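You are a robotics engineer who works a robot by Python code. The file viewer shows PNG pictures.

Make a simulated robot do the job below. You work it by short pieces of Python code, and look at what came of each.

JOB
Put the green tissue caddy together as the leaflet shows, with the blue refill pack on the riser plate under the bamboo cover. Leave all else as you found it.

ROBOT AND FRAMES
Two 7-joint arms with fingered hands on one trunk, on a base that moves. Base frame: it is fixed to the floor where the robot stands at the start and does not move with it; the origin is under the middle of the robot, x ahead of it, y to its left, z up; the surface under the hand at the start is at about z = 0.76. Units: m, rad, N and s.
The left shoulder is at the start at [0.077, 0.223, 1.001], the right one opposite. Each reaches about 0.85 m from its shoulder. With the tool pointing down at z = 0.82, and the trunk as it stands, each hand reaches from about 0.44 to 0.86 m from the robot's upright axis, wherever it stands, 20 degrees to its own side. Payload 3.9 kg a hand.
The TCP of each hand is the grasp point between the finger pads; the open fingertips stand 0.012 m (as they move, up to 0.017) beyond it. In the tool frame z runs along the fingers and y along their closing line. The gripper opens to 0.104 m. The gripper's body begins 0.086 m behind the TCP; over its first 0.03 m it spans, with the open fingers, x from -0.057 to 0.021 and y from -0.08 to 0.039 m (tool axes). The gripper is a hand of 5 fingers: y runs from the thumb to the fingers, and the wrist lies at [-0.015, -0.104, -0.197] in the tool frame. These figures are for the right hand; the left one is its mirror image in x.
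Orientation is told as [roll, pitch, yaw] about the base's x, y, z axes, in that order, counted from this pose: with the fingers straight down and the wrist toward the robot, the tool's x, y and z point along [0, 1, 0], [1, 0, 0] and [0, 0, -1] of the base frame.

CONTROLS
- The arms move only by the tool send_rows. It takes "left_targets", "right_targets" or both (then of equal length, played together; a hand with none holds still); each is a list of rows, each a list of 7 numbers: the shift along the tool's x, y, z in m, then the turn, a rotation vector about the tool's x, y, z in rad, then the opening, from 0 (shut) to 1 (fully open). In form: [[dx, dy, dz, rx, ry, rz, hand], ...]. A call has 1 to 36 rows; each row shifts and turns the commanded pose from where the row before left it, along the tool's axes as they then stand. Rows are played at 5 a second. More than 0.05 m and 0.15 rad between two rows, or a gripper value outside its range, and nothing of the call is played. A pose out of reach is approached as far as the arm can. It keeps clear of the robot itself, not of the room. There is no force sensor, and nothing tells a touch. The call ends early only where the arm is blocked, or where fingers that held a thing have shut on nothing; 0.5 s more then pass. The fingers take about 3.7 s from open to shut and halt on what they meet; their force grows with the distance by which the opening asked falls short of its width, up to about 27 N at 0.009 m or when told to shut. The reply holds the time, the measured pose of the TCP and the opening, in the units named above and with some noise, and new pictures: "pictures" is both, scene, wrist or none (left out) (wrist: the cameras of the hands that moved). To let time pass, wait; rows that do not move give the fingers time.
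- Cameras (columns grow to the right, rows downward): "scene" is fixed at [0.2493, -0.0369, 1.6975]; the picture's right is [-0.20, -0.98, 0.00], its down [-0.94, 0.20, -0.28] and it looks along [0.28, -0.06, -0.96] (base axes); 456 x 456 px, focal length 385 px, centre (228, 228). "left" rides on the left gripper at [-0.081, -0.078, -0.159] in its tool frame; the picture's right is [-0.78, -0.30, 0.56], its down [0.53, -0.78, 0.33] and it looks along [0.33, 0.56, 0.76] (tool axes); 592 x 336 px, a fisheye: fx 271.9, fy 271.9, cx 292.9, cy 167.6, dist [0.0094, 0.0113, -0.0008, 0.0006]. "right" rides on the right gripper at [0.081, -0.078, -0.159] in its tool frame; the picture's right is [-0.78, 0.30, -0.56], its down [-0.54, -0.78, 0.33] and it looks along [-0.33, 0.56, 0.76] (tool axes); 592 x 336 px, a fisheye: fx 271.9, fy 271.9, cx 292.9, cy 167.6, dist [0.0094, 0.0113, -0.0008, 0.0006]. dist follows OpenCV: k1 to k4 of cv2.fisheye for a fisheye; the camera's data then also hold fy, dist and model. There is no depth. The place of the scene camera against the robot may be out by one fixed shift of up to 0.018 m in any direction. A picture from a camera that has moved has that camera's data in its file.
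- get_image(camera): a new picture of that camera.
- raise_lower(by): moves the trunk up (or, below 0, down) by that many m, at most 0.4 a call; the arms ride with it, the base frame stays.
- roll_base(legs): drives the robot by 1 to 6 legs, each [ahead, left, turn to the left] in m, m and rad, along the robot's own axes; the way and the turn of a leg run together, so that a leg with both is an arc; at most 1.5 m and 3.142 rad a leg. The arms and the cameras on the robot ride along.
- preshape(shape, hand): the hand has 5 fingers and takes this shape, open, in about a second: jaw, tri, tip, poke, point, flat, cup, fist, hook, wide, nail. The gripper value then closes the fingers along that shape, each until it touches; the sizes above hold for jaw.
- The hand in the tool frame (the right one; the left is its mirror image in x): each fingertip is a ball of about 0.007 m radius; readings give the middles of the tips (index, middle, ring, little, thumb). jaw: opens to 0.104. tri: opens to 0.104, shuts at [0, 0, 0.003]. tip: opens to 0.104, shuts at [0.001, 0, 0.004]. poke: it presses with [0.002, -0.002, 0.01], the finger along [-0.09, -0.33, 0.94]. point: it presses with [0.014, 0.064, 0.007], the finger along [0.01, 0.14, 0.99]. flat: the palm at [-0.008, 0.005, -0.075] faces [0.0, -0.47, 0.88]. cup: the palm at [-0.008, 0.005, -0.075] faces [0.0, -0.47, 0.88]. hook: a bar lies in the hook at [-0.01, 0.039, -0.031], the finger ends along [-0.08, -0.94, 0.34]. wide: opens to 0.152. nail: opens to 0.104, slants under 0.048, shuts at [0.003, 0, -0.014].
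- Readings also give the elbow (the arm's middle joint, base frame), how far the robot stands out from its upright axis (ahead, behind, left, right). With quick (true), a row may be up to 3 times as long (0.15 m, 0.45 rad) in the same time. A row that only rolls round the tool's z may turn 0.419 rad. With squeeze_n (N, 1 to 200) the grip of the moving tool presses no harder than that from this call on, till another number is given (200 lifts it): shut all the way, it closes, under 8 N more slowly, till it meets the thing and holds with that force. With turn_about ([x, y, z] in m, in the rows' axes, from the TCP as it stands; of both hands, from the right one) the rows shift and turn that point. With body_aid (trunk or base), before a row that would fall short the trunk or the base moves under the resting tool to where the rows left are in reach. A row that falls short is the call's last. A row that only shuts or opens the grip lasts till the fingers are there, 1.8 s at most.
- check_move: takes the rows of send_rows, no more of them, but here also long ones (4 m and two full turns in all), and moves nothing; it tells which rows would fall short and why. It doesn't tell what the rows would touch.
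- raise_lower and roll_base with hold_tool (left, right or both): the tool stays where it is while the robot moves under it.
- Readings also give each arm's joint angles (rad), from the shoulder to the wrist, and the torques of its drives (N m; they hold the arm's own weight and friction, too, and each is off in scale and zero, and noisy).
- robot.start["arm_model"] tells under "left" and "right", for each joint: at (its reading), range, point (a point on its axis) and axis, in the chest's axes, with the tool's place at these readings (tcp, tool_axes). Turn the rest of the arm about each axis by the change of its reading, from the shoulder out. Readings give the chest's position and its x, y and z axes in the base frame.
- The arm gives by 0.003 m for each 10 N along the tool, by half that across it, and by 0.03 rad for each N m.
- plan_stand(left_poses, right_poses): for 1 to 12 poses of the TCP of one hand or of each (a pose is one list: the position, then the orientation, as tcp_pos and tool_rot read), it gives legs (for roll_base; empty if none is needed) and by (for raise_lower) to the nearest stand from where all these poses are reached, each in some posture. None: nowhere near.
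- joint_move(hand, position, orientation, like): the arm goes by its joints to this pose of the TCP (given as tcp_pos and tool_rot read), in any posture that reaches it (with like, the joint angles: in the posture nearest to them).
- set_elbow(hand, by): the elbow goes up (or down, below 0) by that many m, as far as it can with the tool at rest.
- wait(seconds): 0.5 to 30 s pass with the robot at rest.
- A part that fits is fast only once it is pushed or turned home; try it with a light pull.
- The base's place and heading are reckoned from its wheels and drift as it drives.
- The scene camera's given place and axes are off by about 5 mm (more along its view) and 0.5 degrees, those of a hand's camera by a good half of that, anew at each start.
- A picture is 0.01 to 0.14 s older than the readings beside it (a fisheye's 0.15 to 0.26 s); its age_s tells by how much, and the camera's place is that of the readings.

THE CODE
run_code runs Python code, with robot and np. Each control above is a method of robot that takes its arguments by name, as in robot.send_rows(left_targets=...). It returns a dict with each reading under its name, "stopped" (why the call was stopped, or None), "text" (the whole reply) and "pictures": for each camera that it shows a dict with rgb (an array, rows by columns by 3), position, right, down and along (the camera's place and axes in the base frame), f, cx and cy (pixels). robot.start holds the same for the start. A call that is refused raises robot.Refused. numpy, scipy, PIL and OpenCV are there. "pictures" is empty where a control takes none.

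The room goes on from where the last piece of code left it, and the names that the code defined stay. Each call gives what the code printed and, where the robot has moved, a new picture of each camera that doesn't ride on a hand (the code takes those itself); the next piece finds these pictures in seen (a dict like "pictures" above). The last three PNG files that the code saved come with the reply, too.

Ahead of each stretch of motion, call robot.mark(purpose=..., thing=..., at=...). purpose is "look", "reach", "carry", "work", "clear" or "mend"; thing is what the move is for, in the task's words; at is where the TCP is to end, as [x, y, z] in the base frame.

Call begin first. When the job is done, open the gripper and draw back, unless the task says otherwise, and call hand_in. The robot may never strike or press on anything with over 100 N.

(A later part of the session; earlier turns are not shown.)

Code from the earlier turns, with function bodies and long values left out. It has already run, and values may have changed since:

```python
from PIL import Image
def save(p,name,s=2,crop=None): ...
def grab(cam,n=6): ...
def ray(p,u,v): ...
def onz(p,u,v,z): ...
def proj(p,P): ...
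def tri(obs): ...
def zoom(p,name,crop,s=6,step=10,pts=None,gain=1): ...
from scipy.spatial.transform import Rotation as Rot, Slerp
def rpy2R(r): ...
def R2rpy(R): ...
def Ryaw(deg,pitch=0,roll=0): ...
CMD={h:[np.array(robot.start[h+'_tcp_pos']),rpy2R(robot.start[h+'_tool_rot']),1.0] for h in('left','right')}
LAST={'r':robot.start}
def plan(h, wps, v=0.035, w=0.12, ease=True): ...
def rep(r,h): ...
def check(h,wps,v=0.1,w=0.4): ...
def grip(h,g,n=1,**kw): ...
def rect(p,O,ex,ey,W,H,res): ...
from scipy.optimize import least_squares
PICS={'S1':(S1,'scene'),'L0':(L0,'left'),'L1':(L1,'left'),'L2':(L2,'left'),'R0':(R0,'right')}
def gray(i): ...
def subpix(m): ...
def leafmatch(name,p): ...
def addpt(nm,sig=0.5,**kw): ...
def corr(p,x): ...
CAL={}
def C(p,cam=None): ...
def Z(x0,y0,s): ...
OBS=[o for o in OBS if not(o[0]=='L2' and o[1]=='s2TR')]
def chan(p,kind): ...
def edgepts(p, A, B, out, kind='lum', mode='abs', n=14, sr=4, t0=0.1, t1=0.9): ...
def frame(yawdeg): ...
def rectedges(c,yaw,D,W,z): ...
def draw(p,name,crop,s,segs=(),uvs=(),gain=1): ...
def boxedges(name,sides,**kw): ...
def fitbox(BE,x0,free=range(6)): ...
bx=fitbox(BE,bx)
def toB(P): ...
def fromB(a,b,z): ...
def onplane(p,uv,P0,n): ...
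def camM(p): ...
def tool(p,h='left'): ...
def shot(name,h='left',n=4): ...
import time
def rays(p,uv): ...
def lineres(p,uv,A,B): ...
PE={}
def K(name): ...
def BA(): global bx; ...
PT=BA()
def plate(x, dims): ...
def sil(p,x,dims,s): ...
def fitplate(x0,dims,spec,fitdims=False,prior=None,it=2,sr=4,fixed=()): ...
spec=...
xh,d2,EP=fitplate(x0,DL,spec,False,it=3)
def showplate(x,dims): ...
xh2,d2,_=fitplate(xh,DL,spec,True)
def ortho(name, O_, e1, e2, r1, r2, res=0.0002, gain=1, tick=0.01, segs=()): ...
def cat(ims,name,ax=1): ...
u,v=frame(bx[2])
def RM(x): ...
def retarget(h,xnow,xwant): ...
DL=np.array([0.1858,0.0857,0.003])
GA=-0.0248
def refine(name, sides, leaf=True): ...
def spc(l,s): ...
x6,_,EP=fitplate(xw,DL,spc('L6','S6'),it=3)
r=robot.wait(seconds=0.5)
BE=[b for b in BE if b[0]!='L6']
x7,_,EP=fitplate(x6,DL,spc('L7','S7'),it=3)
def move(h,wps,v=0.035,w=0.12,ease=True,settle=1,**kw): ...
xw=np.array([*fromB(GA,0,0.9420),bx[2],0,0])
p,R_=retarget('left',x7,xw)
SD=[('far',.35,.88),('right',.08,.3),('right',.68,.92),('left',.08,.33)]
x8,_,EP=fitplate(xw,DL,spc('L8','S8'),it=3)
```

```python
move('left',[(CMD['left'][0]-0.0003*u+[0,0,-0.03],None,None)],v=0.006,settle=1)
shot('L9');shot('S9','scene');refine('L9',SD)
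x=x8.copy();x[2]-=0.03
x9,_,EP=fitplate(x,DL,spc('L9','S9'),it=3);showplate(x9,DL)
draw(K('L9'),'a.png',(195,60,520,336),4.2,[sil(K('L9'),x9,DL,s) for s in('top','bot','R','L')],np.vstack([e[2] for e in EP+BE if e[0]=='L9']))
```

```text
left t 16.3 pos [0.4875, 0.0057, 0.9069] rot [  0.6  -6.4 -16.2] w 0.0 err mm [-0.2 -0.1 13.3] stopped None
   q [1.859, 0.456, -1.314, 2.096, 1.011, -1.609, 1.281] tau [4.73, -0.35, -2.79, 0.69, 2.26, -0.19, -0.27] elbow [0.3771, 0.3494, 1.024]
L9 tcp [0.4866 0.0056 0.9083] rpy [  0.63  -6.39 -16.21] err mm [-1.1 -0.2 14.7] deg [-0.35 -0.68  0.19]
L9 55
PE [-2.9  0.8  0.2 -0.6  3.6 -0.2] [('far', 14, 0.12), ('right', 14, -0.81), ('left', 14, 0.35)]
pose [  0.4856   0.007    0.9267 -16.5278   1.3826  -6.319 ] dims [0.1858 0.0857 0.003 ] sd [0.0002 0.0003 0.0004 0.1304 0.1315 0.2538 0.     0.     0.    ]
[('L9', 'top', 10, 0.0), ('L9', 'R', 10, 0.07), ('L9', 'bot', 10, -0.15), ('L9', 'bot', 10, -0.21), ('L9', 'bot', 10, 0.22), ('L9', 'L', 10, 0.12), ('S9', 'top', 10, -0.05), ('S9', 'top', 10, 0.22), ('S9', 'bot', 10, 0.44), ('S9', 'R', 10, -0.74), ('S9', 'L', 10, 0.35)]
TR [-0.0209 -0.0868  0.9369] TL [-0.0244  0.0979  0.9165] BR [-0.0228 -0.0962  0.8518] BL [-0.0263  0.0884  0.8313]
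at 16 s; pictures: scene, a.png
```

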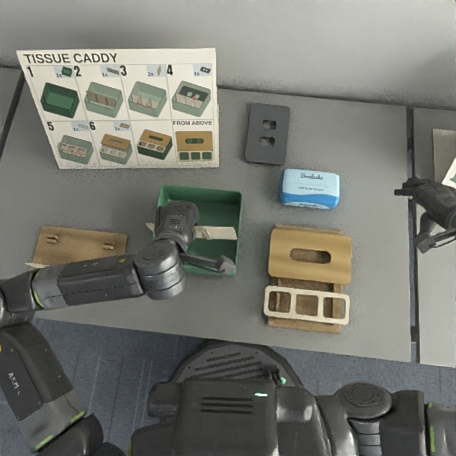

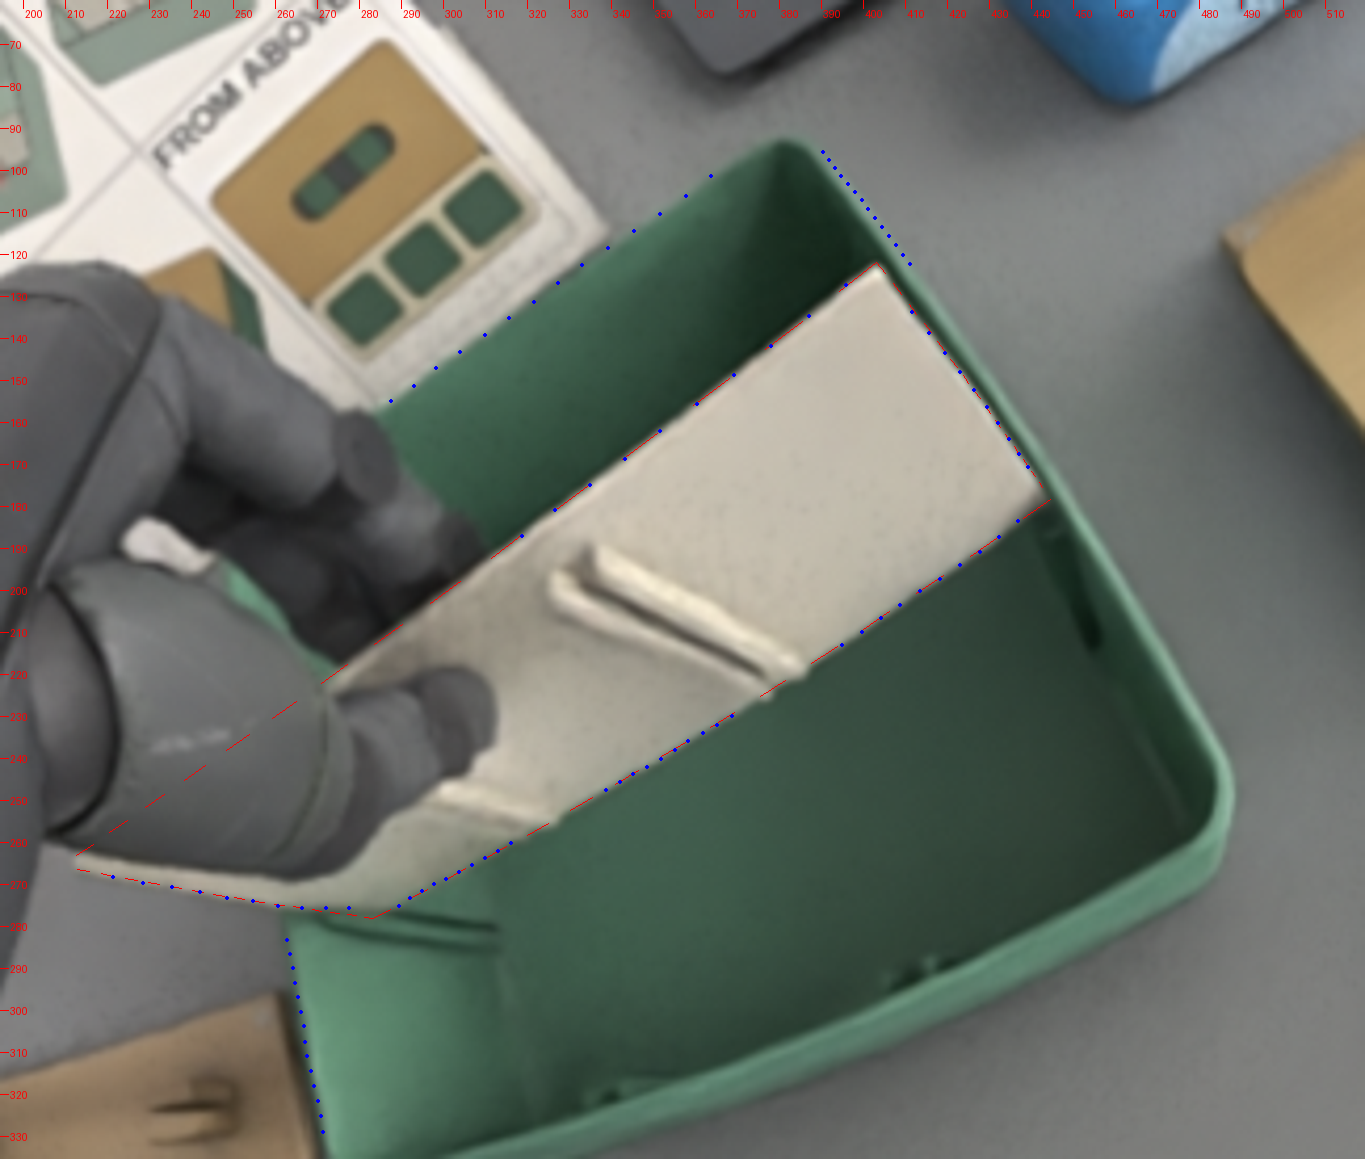

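```python
zoom(L9,'a.png',(410,150,480,225),12,gain=1.5)
cat([np.array(Image.fromarray(s['rgb']).crop((140,175,250,285)).resize((660,660),Image.BICUBIC)) for s in(S8,S9)],'b.png')
zoom(L9,'c.png',(245,250,335,310),12)
for n in('S8','S9'):
    E=rectedges(bx[:2],*bx[2:6]);p=K(n)
    for s,a,b in(('far',.5,.9),('far',.1,.3),('right',.1,.4),('right',.7,.9),('left',.8,.93)):
        e=edgepts(p,*E[s],kind='green',mode='fall',t0=a,t1=b,sr=3);print(n,s,np.median([toB(onz(p,*q,bx[5])) for q in e],0).round(4))
print(L9['r']['left_fingertips'])
```

```text
S8 far [ 0.0949 -0.0395  0.8542]
S8 far [0.0947 0.0592 0.8542]
S8 right [ 0.0478 -0.0991  0.8542]
S8 right [-0.0529 -0.099   0.8542]
S8 left [0.0697 0.098  0.8542]
S9 far [ 0.0945 -0.0395  0.8542]
S9 far [0.0938 0.0592 0.8542]
S9 right [ 0.0478 -0.102   0.8542]
S9 right [-0.0573 -0.1026  0.8542]
S9 left [0.0695 0.095  0.8542]
[[-0.0101, 0.0054, 0.0033], [0.0108, 0.0058, 0.0047], [0.0268, -0.0033, -0.065], [0.0363, -0.0055, -0.0711], [0.0005, -0.0051, 0.0017]]
at 16 s; pictures: a.png, b.png, c.png
```

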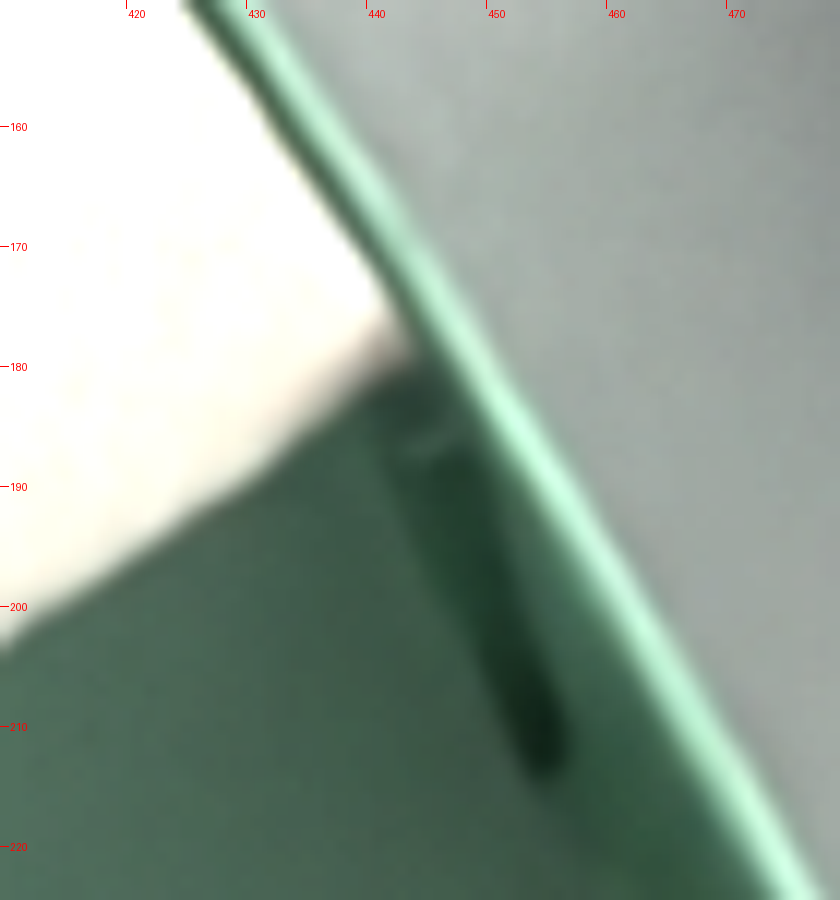

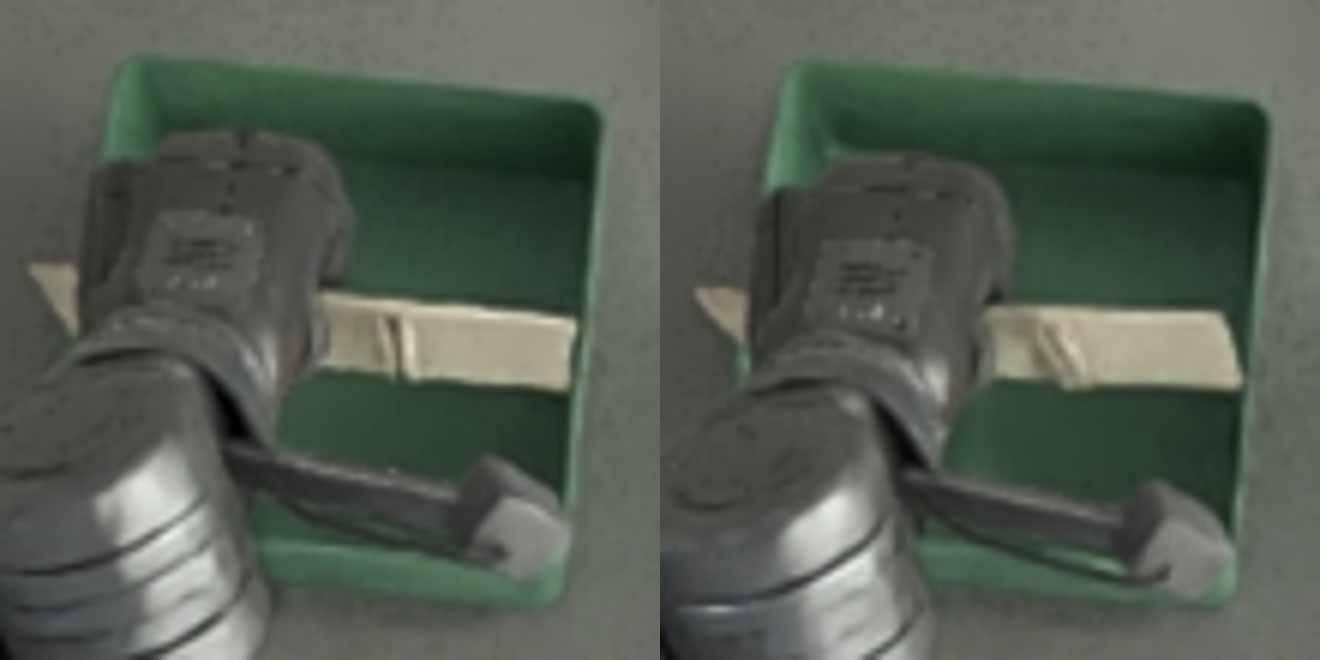

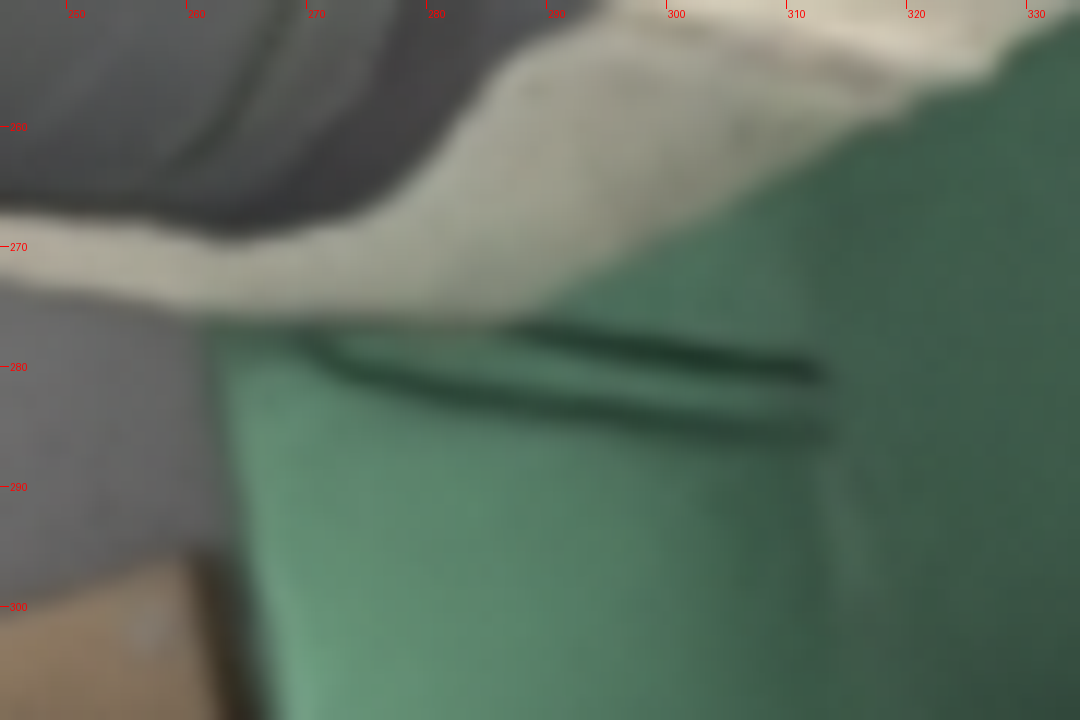

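```python
bx0=bx.copy();BE=[b for b in BE if b[0] in('S1','L0','L1','L2','L5','L7','L8')]
def locate(hn,hsides,sn,ssides,leaf=True):
    global bx,u,v,BEX
    p,cam=PICS[hn]
    if leaf and not any(o[0]==hn for o in OBS): leafmatch(hn,C(p,cam))
    ob=[o for o in OBS if o[0]==hn and o[1] in PT];ps=np.array([.0007]*3+[.003]*3);bs=np.array([.001,.001,.3,0,0,0])
    for it in range(2):
        E=rectedges(bx[:2],*bx[2:6])
        BEX=[(n,s,edgepts(K(n),*E[s],kind='green',mode='fall',t0=a,t1=b,sr=6 if it==0 and n==hn else 3,n=10)) for n,sd in((hn,hsides),(sn,ssides)) for s,a,b in sd]
        def f(y):
            q=corr(p,CAL[cam]+y[:6]*ps);r=[y[:6],y[6:]*0.05];b=bx+np.r_[y[6:],0,0,0]*bs;E=rectedges(b[:2],*b[2:6])
            if ob: r.append(((proj(q,np.array([PT[o[1]] for o in ob]))-np.array([o[2] for o in ob]))/.6).ravel())
            r+=[lineres(q if n==hn else K(n),uv,*E[s][:2])/.6 for n,s,uv in BEX if len(uv)];return np.concatenate(r)
        s=least_squares(f,np.zeros(9),loss='soft_l1',f_scale=1.5);PE[hn]=s.x[:6]*ps;bx=bx+np.r_[s.x[6:],0,0,0]*bs
    E=rectedges(bx[:2],*bx[2:6]);u,v=frame(bx[2])
    print('box',bx[:3].round(4),'PE',(PE[hn]*1000).round(1),[(n,sd,len(uv),round(float(np.median(lineres(K(n),uv,*E[sd][:2]))),2)) for n,sd,uv in BEX if len(uv)])
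SS=[('far',.1,.9),('right',.1,.4),('right',.7,.9),('left',.82,.93)]
locate('L9',SD,'S9',SS)
x9,_,EP=fitplate(x9,DL,spc('L9','S9'),it=2);showplate(x9,DL)
robot.mark(purpose='mend',thing='long divider',at=[0.485,0.005,0.908])
# unloaded the hand read about (-0.9,1.4,2.3) mm over its command
Rn=Rot.from_euler('z',-1.0,degrees=True).as_matrix()@CMD['left'][1]
move('left',[(CMD['left'][0]-0.0012*u-0.0005*v+[0,0,0.0135],Rn,None)],v=0.006,settle=2)
shot('L10');shot('S10','scene');locate('L10',SD,'S10',SS)
x10,_,EP=fitplate(x9,DL,spc('L10','S10'),it=3);showplate(x10,DL)
draw(K('L10'),'a.png',(195,60,520,336),4.2,[sil(K('L10'),x10,DL,s) for s in('top','bot','R','L')],np.vstack([e[2] for e in EP+BEX if e[0]=='L10']))
zoom(L10,'b.png',(410,150,480,225),12,gain=1.5)
```

```text
box [  0.5037  -0.0082 -17.0598] PE [ 0.2 -0.1 -0.6 -1.2 -0.1 -5.3] [('L9', 'far', 10, -0.02), ('L9', 'right', 10, 0.07), ('L9', 'right', 10, -0.01), ('L9', 'left', 10, 0.1), ('S9', 'far', 10, 0.19), ('S9', 'right', 10, -0.02), ('S9', 'right', 10, -0.0), ('S9', 'left', 10, 0.31)]
pose [  0.4843   0.0049   0.9264 -16.3426   1.2386  -6.3413] dims [0.1858 0.0857 0.003 ] sd [0.0003 0.0002 0.0004 0.1249 0.1382 0.2431 0.     0.     0.    ]
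[('L9', 'top', 10, -0.12), ('L9', 'R', 10, -0.22), ('L9', 'bot', 10, -0.02), ('L9', 'bot', 10, -0.2), ('L9', 'bot', 10, 0.07), ('L9', 'L', 10, 0.14), ('S9', 'top', 10, 0.27), ('S9', 'top', 10, 0.71), ('S9', 'bot', 10, 0.65), ('S9', 'R', 10, 0.26), ('S9', 'L', 10, 0.8)]
TR [-0.021  -0.0855  0.9367] TL [-0.0238  0.0991  0.9161] BR [-0.0227 -0.095   0.8515] BL [-0.0255  0.0896  0.831 ]
left t 17.6 pos [0.485, 0.005, 0.9087] rot [  0.6  -5.7 -17.2] w 0.0 err mm [-1.4 -0.7  1.6] stopped None
   q [1.862, 0.459, -1.302, 2.098, 1.033, -1.606, 1.262] tau [13.05, 0.06, 5.0, -0.21, -0.52, 0.45, -0.16] elbow [0.3783, 0.351, 1.0258]
L10 tcp [0.4851 0.0052 0.909 ] rpy [  0.62  -5.75 -17.21] err mm [-1.3 -0.5  1.9] deg [-0.18 -0.06  0.2 ]
L10 57
box [  0.5031  -0.0089 -17.0505] PE [-0.3  0.2 -1.   0.1  0.5 -4.4] [('L10', 'far', 10, -0.17), ('L10', 'right', 10, 0.0), ('L10', 'right', 10, 0.01), ('L10', 'left', 10, 0.05), ('S10', 'far', 10, 0.27), ('S10', 'right', 10, 0.0), ('S10', 'right', 10, 0.06), ('S10', 'left', 10, 0.19)]
pose [  0.4824   0.0043   0.927  -16.3167   0.2735  -6.0427] dims [0.1858 0.0857 0.003 ] sd [0.0003 0.0002 0.0004 0.1254 0.1333 0.2484 0.     0.     0.    ]
[('L10', 'top', 10, -0.09), ('L10', 'R', 10, -0.2), ('L10', 'bot', 10, -0.24), ('L10', 'bot', 10, -0.11), ('L10', 'bot', 10, 0.18), ('L10', 'L', 10, 0.07), ('S10', 'top', 10, 0.4), ('S10', 'top', 10, 0.29), ('S10', 'bot', 10, 0.4), ('S10', 'R', 10, -0.01), ('S10', 'L', 10, 0.67)]
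TR [-0.0225 -0.0858  0.9368] TL [-0.0249  0.099   0.9172] BR [-0.0227 -0.0948  0.8516] BL [-0.0252  0.09    0.832 ]
at 18 s; pictures: scene, a.png, b.png
```

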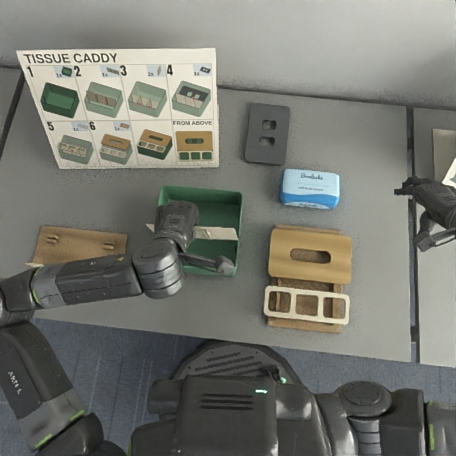

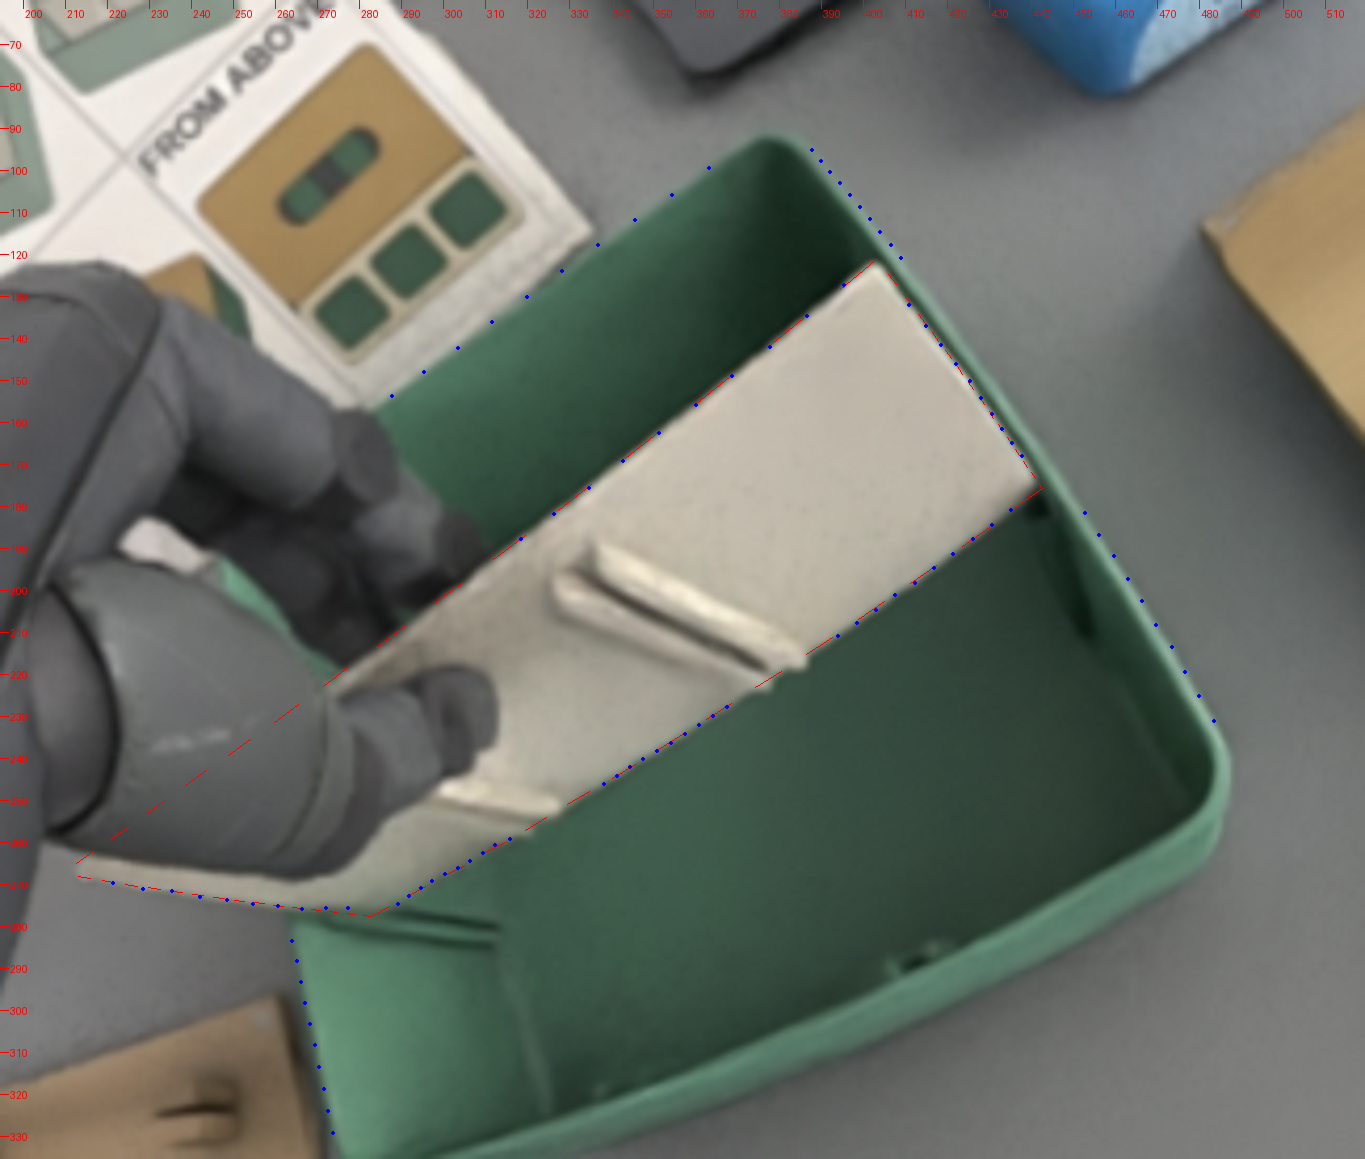

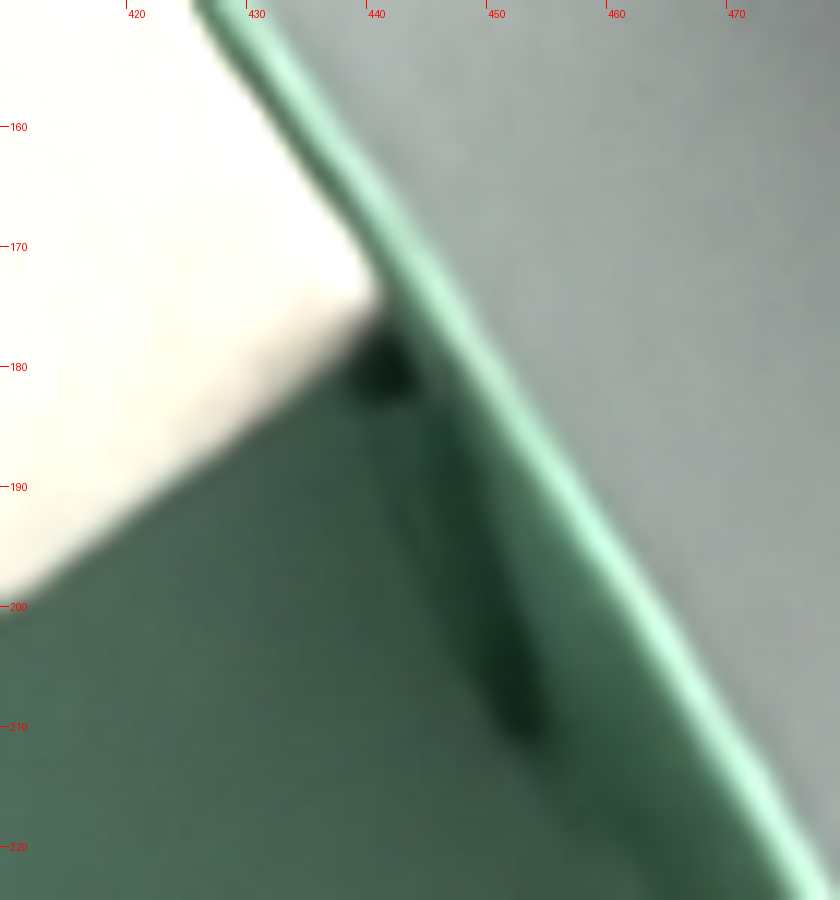

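```python
def fromcorner(P,yaw,roll,dims,which='BR'):
    x=np.array([0,0,0,yaw,0,roll],float);E,_=plate(x,dims);x[:3]=P-E['bot'][0 if which=='BR' else 1];return x
xw=fromcorner(fromB(-0.0253,-0.0930,0.854),bx[2]-0.1,-3.3,DL);showplate(xw,DL)
p,R_=retarget('left',x10,xw);print(p-CMD['left'][0],np.degrees(R2rpy(R_)))
move('left',[(p,R_,None)],v=0.004,w=0.02,settle=2)
shot('L11');shot('S11','scene');locate('L11',SD,'S11',SS)
spec=[(a,b,c,min(d,.7) if(a,b)==('L5','L') else d,e,f) for a,b,c,d,e,f in spec]
x11,_,EP=fitplate(xw,DL,spc('L11','S11'),it=3);showplate(x11,DL)
draw(K('L11'),'a.png',(195,60,520,336),4.2,[sil(K('L11'),x11,DL,s) for s in('top','bot','R','L')],np.vstack([e[2] for e in EP+BEX if e[0]=='L11']))
zoom(L11,'b.png',(410,150,480,225),12,gain=1.3);zoom(L11,'c.png',(245,250,335,310),12)
```

```text
TR [-0.0253 -0.0881  0.9396] TL [-0.025   0.0974  0.9289] BR [-0.0253 -0.093   0.854 ] BL [-0.025   0.0925  0.8433]
[-0.00156137 -0.00060468  0.00735547] [  3.53741385  -5.85586476 -18.53845003]
left t 18.9 pos [0.4846, 0.0053, 0.9154] rot [  3.4  -5.7 -18.7] w 0.0 err mm [-0.3  0.2  1. ] stopped None
   q [1.892, 0.438, -1.306, 2.086, 1.049, -1.635, 1.229] tau [14.65, 0.75, 6.33, -1.0, -1.32, 0.47, -0.12] elbow [0.3796, 0.3436, 1.0346]
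L11 tcp [0.4847 0.0053 0.9151] rpy [  3.45  -5.56 -18.72] err mm [-0.2  0.2  0.6] deg [ 0.01  0.31 -0.19]
L11 48
box [  0.5027  -0.0065 -18.9053] PE [ 0.   0.6 -1.6  0.4 -2.  -6.1] [('L11', 'far', 10, -0.63), ('L11', 'right', 10, 0.1), ('L11', 'right', 10, -0.07), ('S11', 'far', 10, 0.37), ('S11', 'right', 10, -0.19), ('S11', 'right', 8, -0.12), ('S11', 'left', 10, -0.3)]
pose [  0.4816   0.0035   0.9329 -18.1274   1.7996  -2.8958] dims [0.1858 0.0857 0.003 ] sd [0.0003 0.0002 0.0004 0.1362 0.1364 0.2648 0.     0.     0.    ]
[('L11', 'top', 10, -0.11), ('L11', 'R', 10, -0.4), ('L11', 'bot', 10, 0.1), ('L11', 'bot', 10, -0.15), ('L11', 'bot', 10, 0.11), ('L11', 'L', 10, 0.06), ('S11', 'top', 10, 0.3), ('S11', 'top', 10, 0.59), ('S11', 'bot', 10, 0.2), ('S11', 'R', 10, 0.39), ('S11', 'L', 10, 0.38)]
TR [-0.0218 -0.0901  0.9376] TL [-0.0246  0.0954  0.9282] BR [-0.0245 -0.0945  0.852 ] BL [-0.0273  0.091   0.8426]
at 19 s; pictures: scene, a.png, b.png, c.png
```

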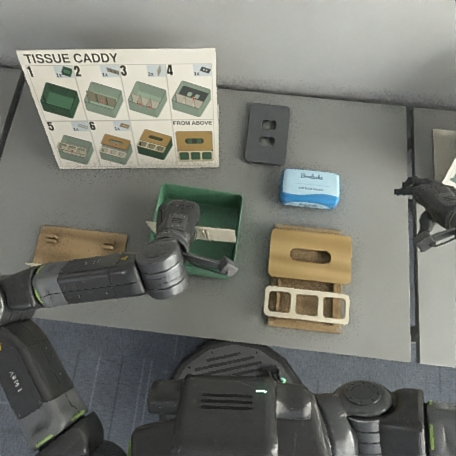

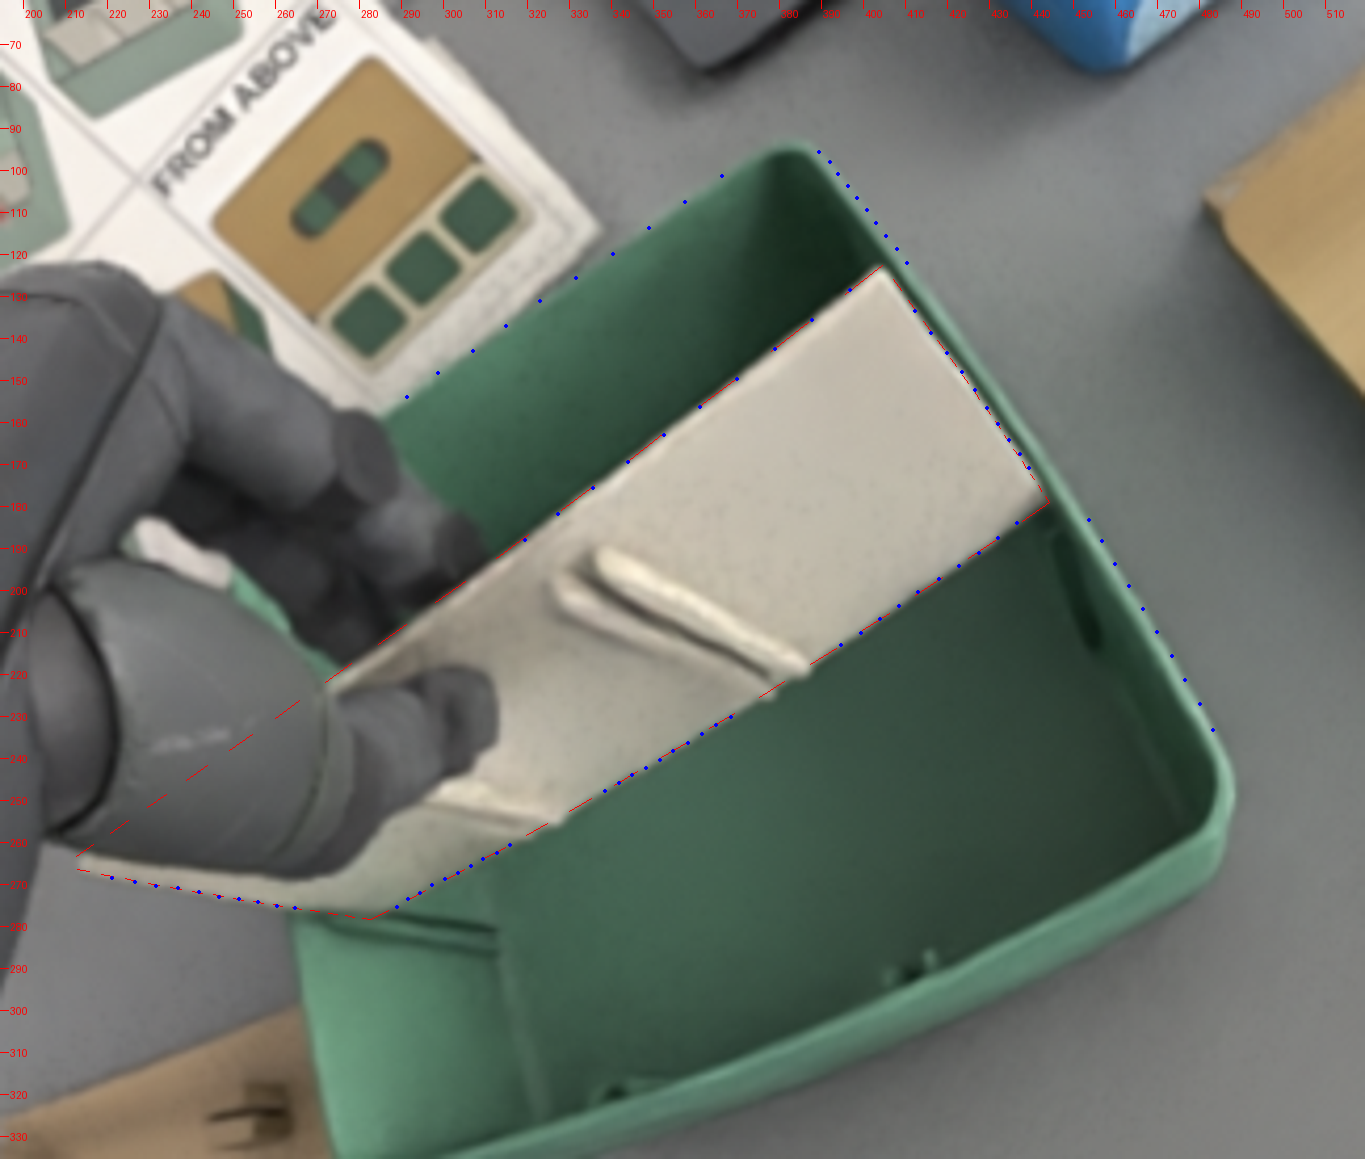

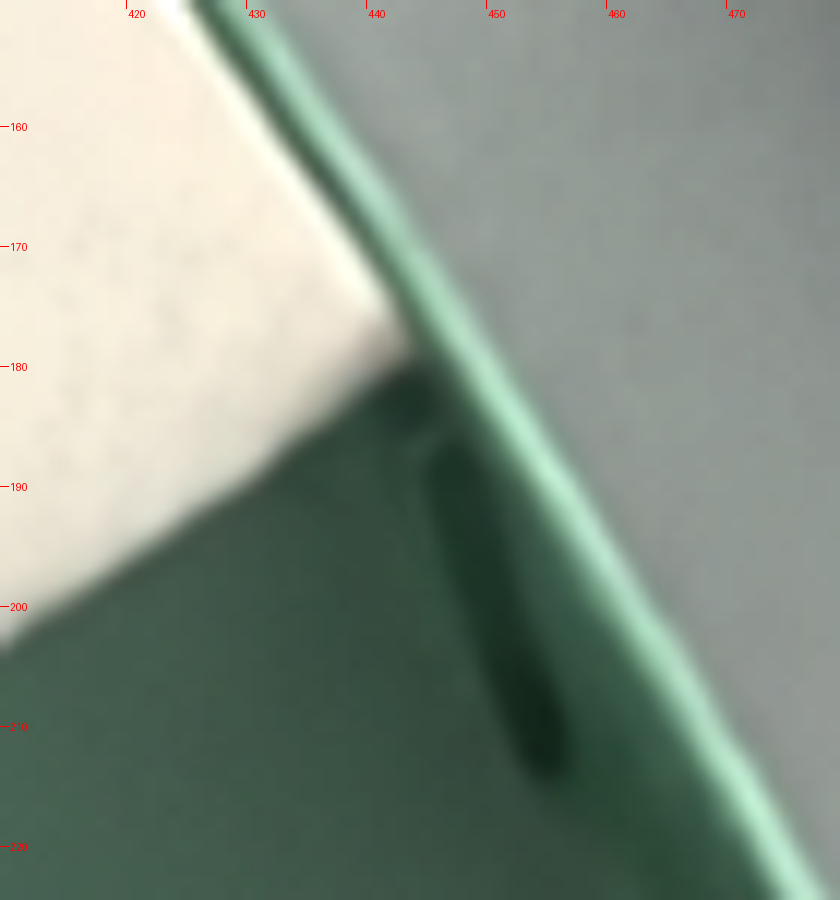

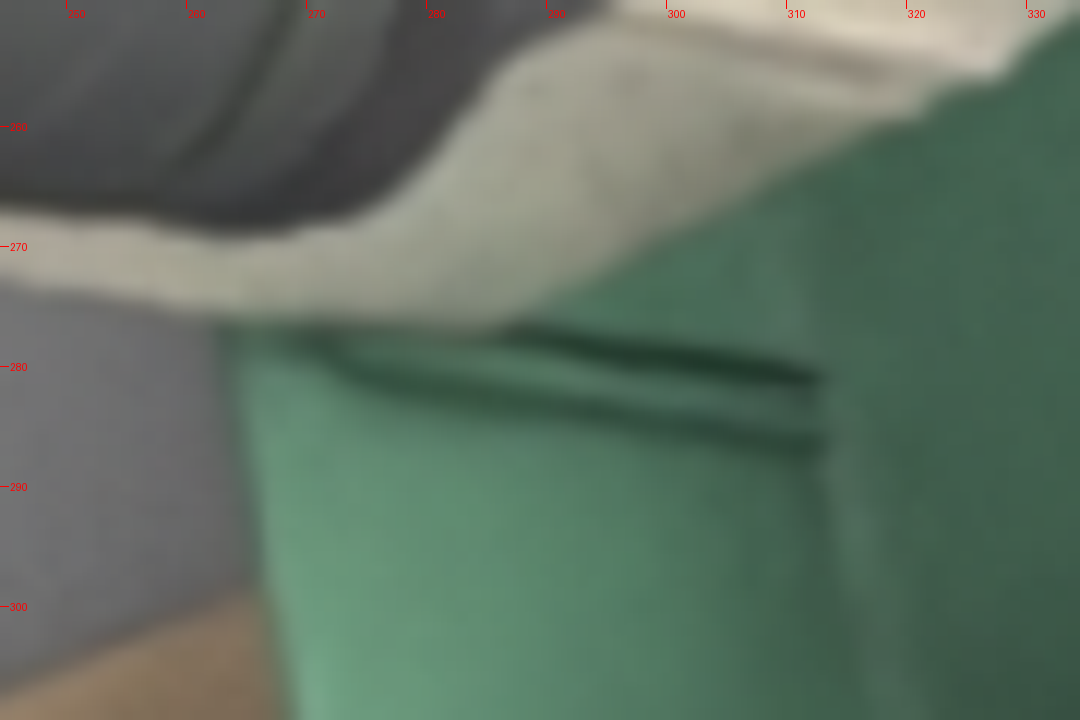

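```python
bx[:3]=[0.5031,-0.0089,-17.05];u,v=frame(bx[2])
def move2(wl,wr,vl=0.035,vr=0.035,wl_=0.12,wr_=0.12,settle=1,**kw):
    a,ea=plan('left',wl,vl,wl_);b,eb=plan('right',wr,vr,wr_);n=max(len(a),len(b))+settle
    a+=[[0,0,0,0,0,0,ea[2]]]*(n-len(a));b+=[[0,0,0,0,0,0,eb[2]]]*(n-len(b))
    r=robot.send_rows(left_targets=a,right_targets=b,**kw);CMD['left']=ea;CMD['right']=eb;LAST['r']=r;rep(r,'left');rep(r,'right')
    if r['stopped']: print(r['text'])
    return r
pw=fromB(0.05,-0.096,0.84);Rw=Ryaw(bx[2]+90,pitch=-8)
print(Rw[:,2])
check('right',[(pw+[0,0,0.05],Rw,0.3),(pw,None,None)])
```

```text
[ 0.04080641  0.13305634 -0.99026807]
every row is in reach
right fingertips at the last pose, as now bent (base frame): [[0.533, -0.057, 0.847], [0.55, -0.061, 0.846], [0.566, -0.067, 0.85], [0.579, -0.075, 0.869], [0.505, -0.17, 0.832]]
at 19 s; pictures: scene
```

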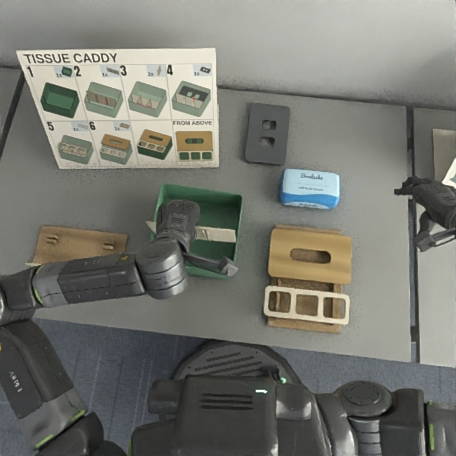

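```python
Rw=Ryaw(bx[2]+90,pitch=-4)
robot.mark(purpose='mend',thing='green box (hold it to free the long divider)',at=pw.round(4).tolist())
robot.preshape(shape='tri',hand='right')
move2([([0.4864,0.0057,0.9068],rpy2R(np.radians([0.78,-5.64,-17.42])),None)],[([0.47,-0.30,0.92],Ryaw(35,pitch=-2),0.55)],vl=0.003,wl_=0.015,settle=2)
shot('R1','right')
move('right',[(pw+[0,0,0.045],Rw,0.25)],v=0.03,settle=2)
shot('R2','right');shot('L12');shot('S12','scene');save(R1,'a.png');save(R2,'b.png');save(L12,'c.png')
```

```text
left t 22.8 pos [0.4857, 0.0051, 0.9085] rot [  0.9  -5.8 -17.5] w 0.0 err mm [-0.7 -0.6  1.7] stopped None
   q [1.862, 0.457, -1.302, 2.1, 1.031, -1.613, 1.257] tau [12.76, 1.83, 4.6, -0.85, -0.72, -0.09, -0.26] elbow [0.3792, 0.3511, 1.0251]
right t 22.8 pos [0.4701, -0.3009, 0.9222] rot [ 0.1 -2.1 34.9] w 0.0572 err mm [ 0.1 -0.9  2.2] stopped None
   q [0.066, 2.005, 0.297, 2.046, 2.047, -0.787, -0.077] tau [6.96, 10.31, 6.23, -2.62, 0.07, 0.87, -0.05] elbow [0.119, -0.5176, 1.1405]
R1 tcp [ 0.4705 -0.3009  0.9212] rpy [-0.09 -2.13 34.88] err mm [ 0.5 -0.9  1.2] deg [ 0.   -0.15 -0.12]
right t 25.4 pos [0.521, -0.1132, 0.8873] rot [ 0.  -4.  73.2] w 0.0246 err mm [-1.8  2.1  2.3] stopped None
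   q [-0.726, 2.374, 0.983, 1.777, 2.386, -0.742, -0.658] tau [14.36, 1.81, 6.74, -2.58, 0.35, 0.67, 0.0] elbow [0.2881, -0.4402, 1.1358]
R2 tcp [ 0.5211 -0.1137  0.886 ] rpy [-0.1  -3.84 73.09] err mm [-1.6  1.7  1. ] deg [-0.18 -0.04  0.13]
L12 tcp [0.4856 0.0062 0.909 ] rpy [  1.08  -5.8  -17.54] err mm [-0.8  0.5  2.2] deg [ 0.23 -0.24 -0.09]
at 25 s; pictures: scene, a.png, b.png, c.png
```

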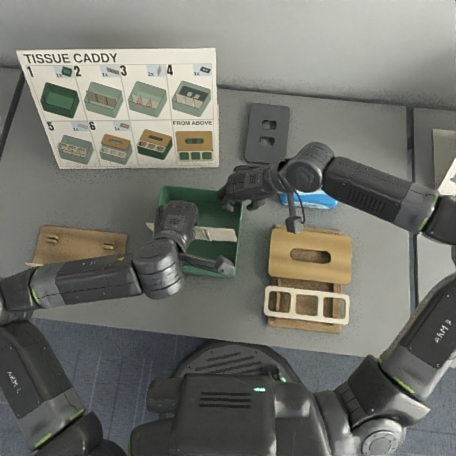

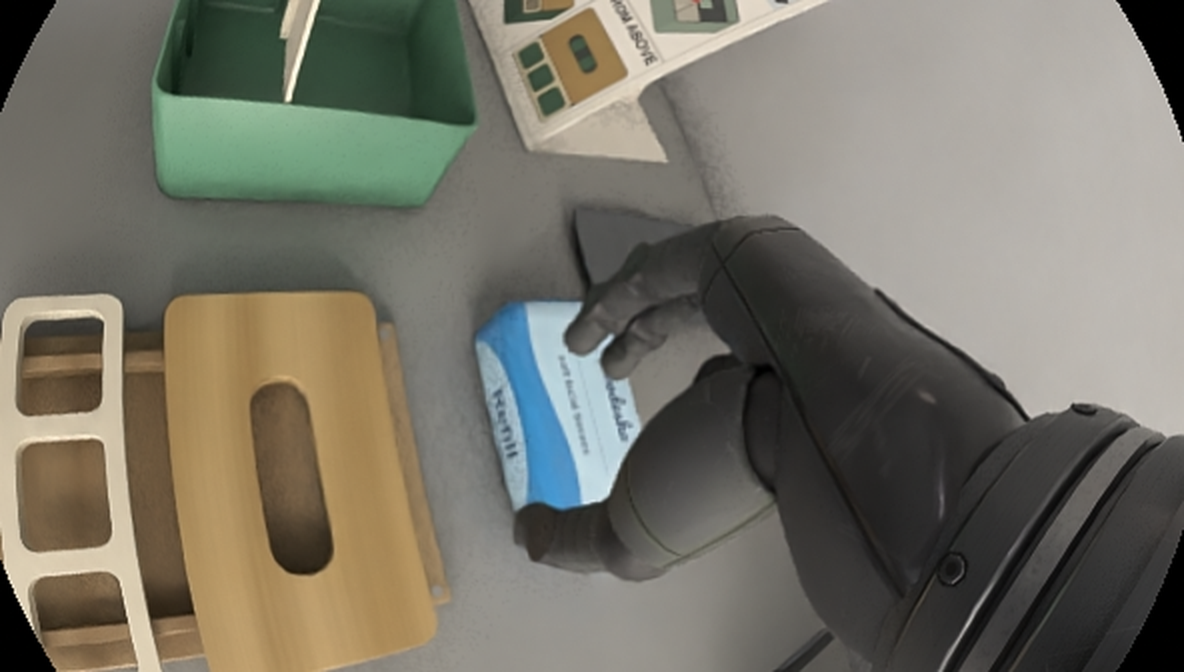

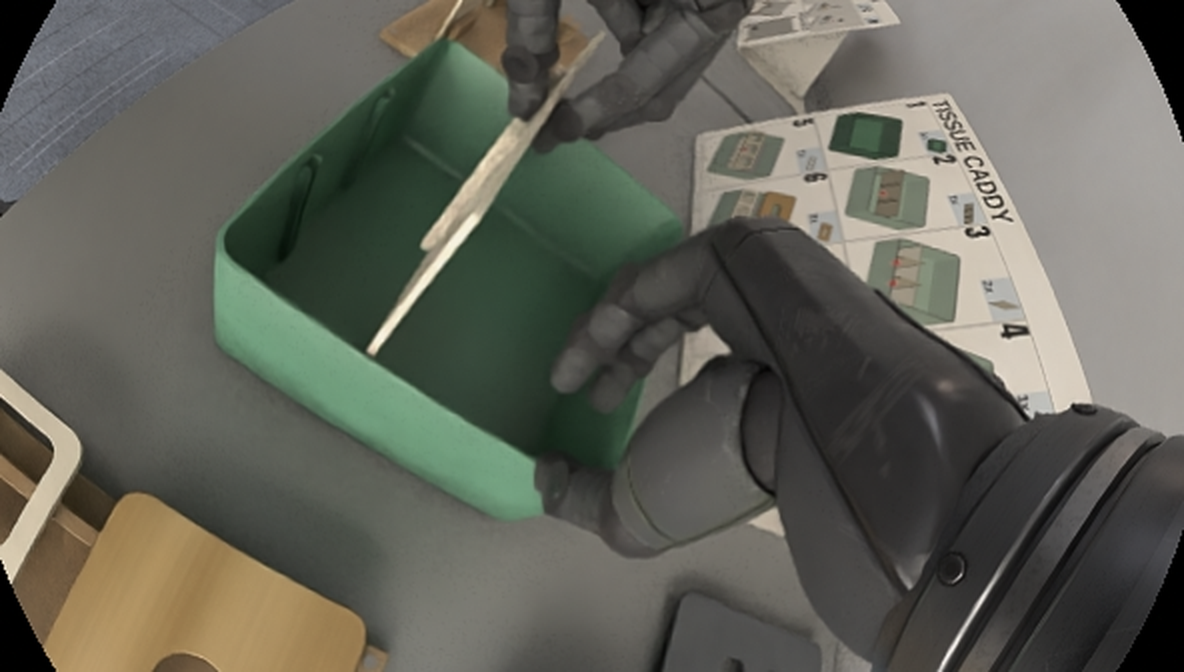

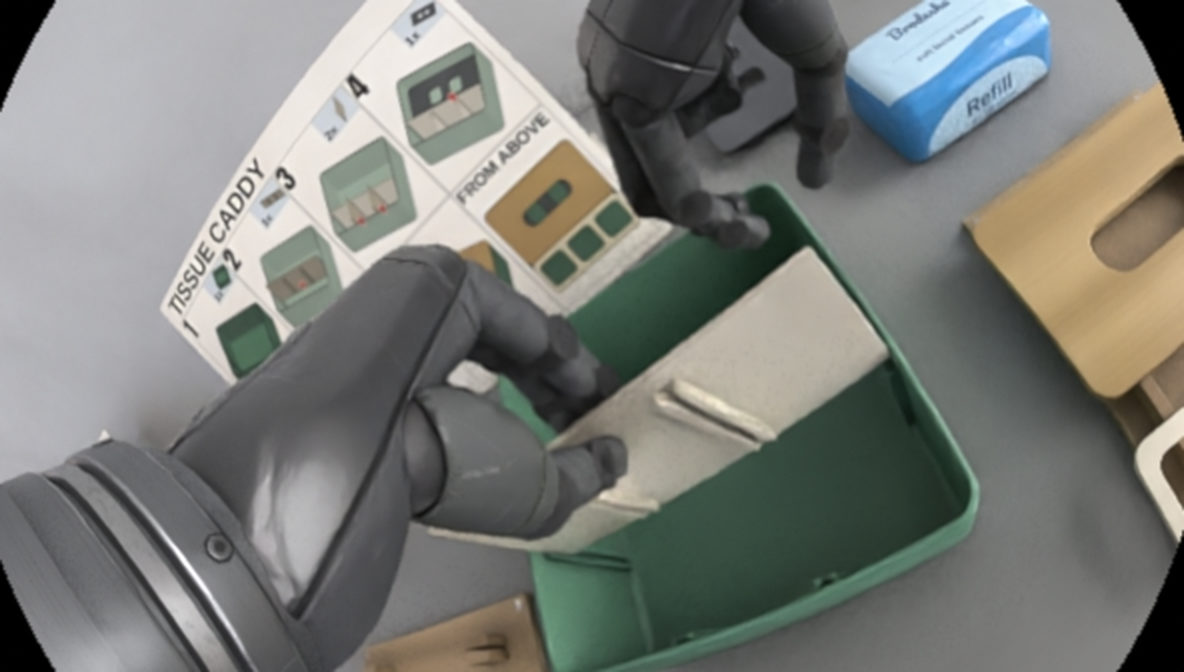

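```python
leafmatch('R1',C(R1,'right'));leafmatch('R2',C(R2,'right'))
OBS=[o for o in OBS if o[0] not in('L6','L7','L9','L11')];BE=[b for b in BE if b[0] not in('L7',)]
def BA2():
    global bx,bx0,PT
    keep=bx.copy();bx=bx0.copy();PT=BA();d=bx-bx0;bx0=bx.copy();bx=keep+d
BA2()
locate('L12',[('far',.35,.7),('right',.08,.3),('right',.68,.92),('left',.08,.33)],'S12',[('far',.1,.7),('right',.3,.5),('right',.7,.9),('left',.82,.93)])
spR=lambda n:[(n,'Rm',.15,.9,'red','ridge'),(n,'topm',.75,.95,'red','ridge')]
x12,_,EP=fitplate(x10,DL,spc('L12','S12'),it=2);showplate(x12,DL)
E,h=plate(x12,DL)
draw(K('R2'),'a.png',(95,0,350,275),4,list(E.values())+list(rectedges(bx[:2],*bx[2:6]).values())+list(rectedges(bx[:2],*bx[2:5],0.765).values()))
draw(K('R1'),'b.png',(65,0,250,115),7,list(E.values())+list(rectedges(bx[:2],*bx[2:6]).values())+list(rectedges(bx[:2],*bx[2:5],0.765).values()))
zoom(R2,'c.png',(105,10,320,195),6,gain=1.3)
```

```text
R1 10
R2 30
scene [-7.6  7.1 -2.2 -1.3 -0.8 -4.4] [2.2 3.  2.3 3.  2.1 1.8]
left [-2.  -0.9 -0.9  2.4 -4.  -1.1] [1.3 1.1 1.4 2.  2.  1.7]
right [ 0.9  1.4  4.8 -1.1 -0.5  3.7] [1.4 1.3 1.4 2.4 2.5 2.2]
rms 0.6733220038005973 box [0.505, -0.0051, -17.5021, 0.1904, 0.1967, 0.8555]
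{'S1': [0.0, 0.0, -0.0, -0.0, -0.0, -0.0], 'L0': [-0.6, -0.1, -0.0, -0.8, 0.0, -0.3], 'L1': [0.6, -1.1, 0.5, 0.4, 0.6, -0.9], 'L2': [0.2, 0.0, 0.9, -1.0, 0.3, -2.0], 'R0': [-0.6, 0.1, -0.6, 0.2, -0.8, -0.4], 'L3': [0.0, 1.0, -0.7, 0.9, 0.6, 1.7], 'L5': [-0.7, 0.9, 0.3, 0.5, -2.0, 6.0], 'L8': [1.5, -0.9, -1.1, -0.0, 0.3, -0.9], 'L10': [-1.2, -0.0, -0.1, 0.2, -0.3, -2.0], 'R1': [-0.2, 0.5, 0.2, -0.8, -0.3, -0.0], 'R2': [0.9, -0.4, 0.9, 0.5, 1.1, 0.8]}
[('S1', 'far', 0.19), ('S1', 'left', 0.05), ('S1', 'right', -0.42), ('L0', 'far', -0.0), ('L0', 'left', 0.18), ('L0', 'right', 0.11), ('L0', 'near', -0.05), ('L1', 'far', 0.16), ('L1', 'right', -0.19), ('L2', 'far', 0.35), ('L5', 'far', -0.29), ('L5', 'right', 0.04), ('L5', 'right', -0.16), ('L5', 'left', -0.61), ('L8', 'far', -0.01), ('L8', 'right', 0.11), ('L8', 'right', 0.13), ('L8', 'left', -0.06)]
L12 54
box [  0.5008  -0.0087 -18.1801] PE [ 0.1 -0.3 -1.2 -3.3 -1.1 -3.1] [('L12', 'far', 10, -0.08), ('L12', 'right', 10, 0.09), ('L12', 'right', 10, 0.1), ('L12', 'left', 10, 0.07), ('S12', 'far', 9, 0.11), ('S12', 'right', 10, -0.21), ('S12', 'right', 10, -0.11), ('S12', 'left', 10, -0.05)]
pose [  0.4824   0.0045   0.9275 -17.4523   1.5633  -5.9451] dims [0.1858 0.0857 0.003 ] sd [0.0003 0.0002 0.0004 0.1284 0.1409 0.2611 0.     0.     0.    ]
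[('L12', 'top', 10, -0.17), ('L12', 'R', 10, -0.25), ('L12', 'bot', 10, -0.0), ('L12', 'bot', 10, -0.1), ('L12', 'bot', 10, 0.09), ('L12', 'L', 10, 0.02), ('S12', 'top', 10, 0.41), ('S12', 'top', 10, 0.7), ('S12', 'bot', 10, 0.1), ('S12', 'R', 10, 0.2), ('S12', 'L', 10, 0.86)]
TR [-0.0202 -0.0855  0.9371] TL [-0.023   0.0992  0.9179] BR [-0.0224 -0.0944  0.8519] BL [-0.0252  0.0903  0.8327]
at 25 s; pictures: a.png, b.png, c.png
```

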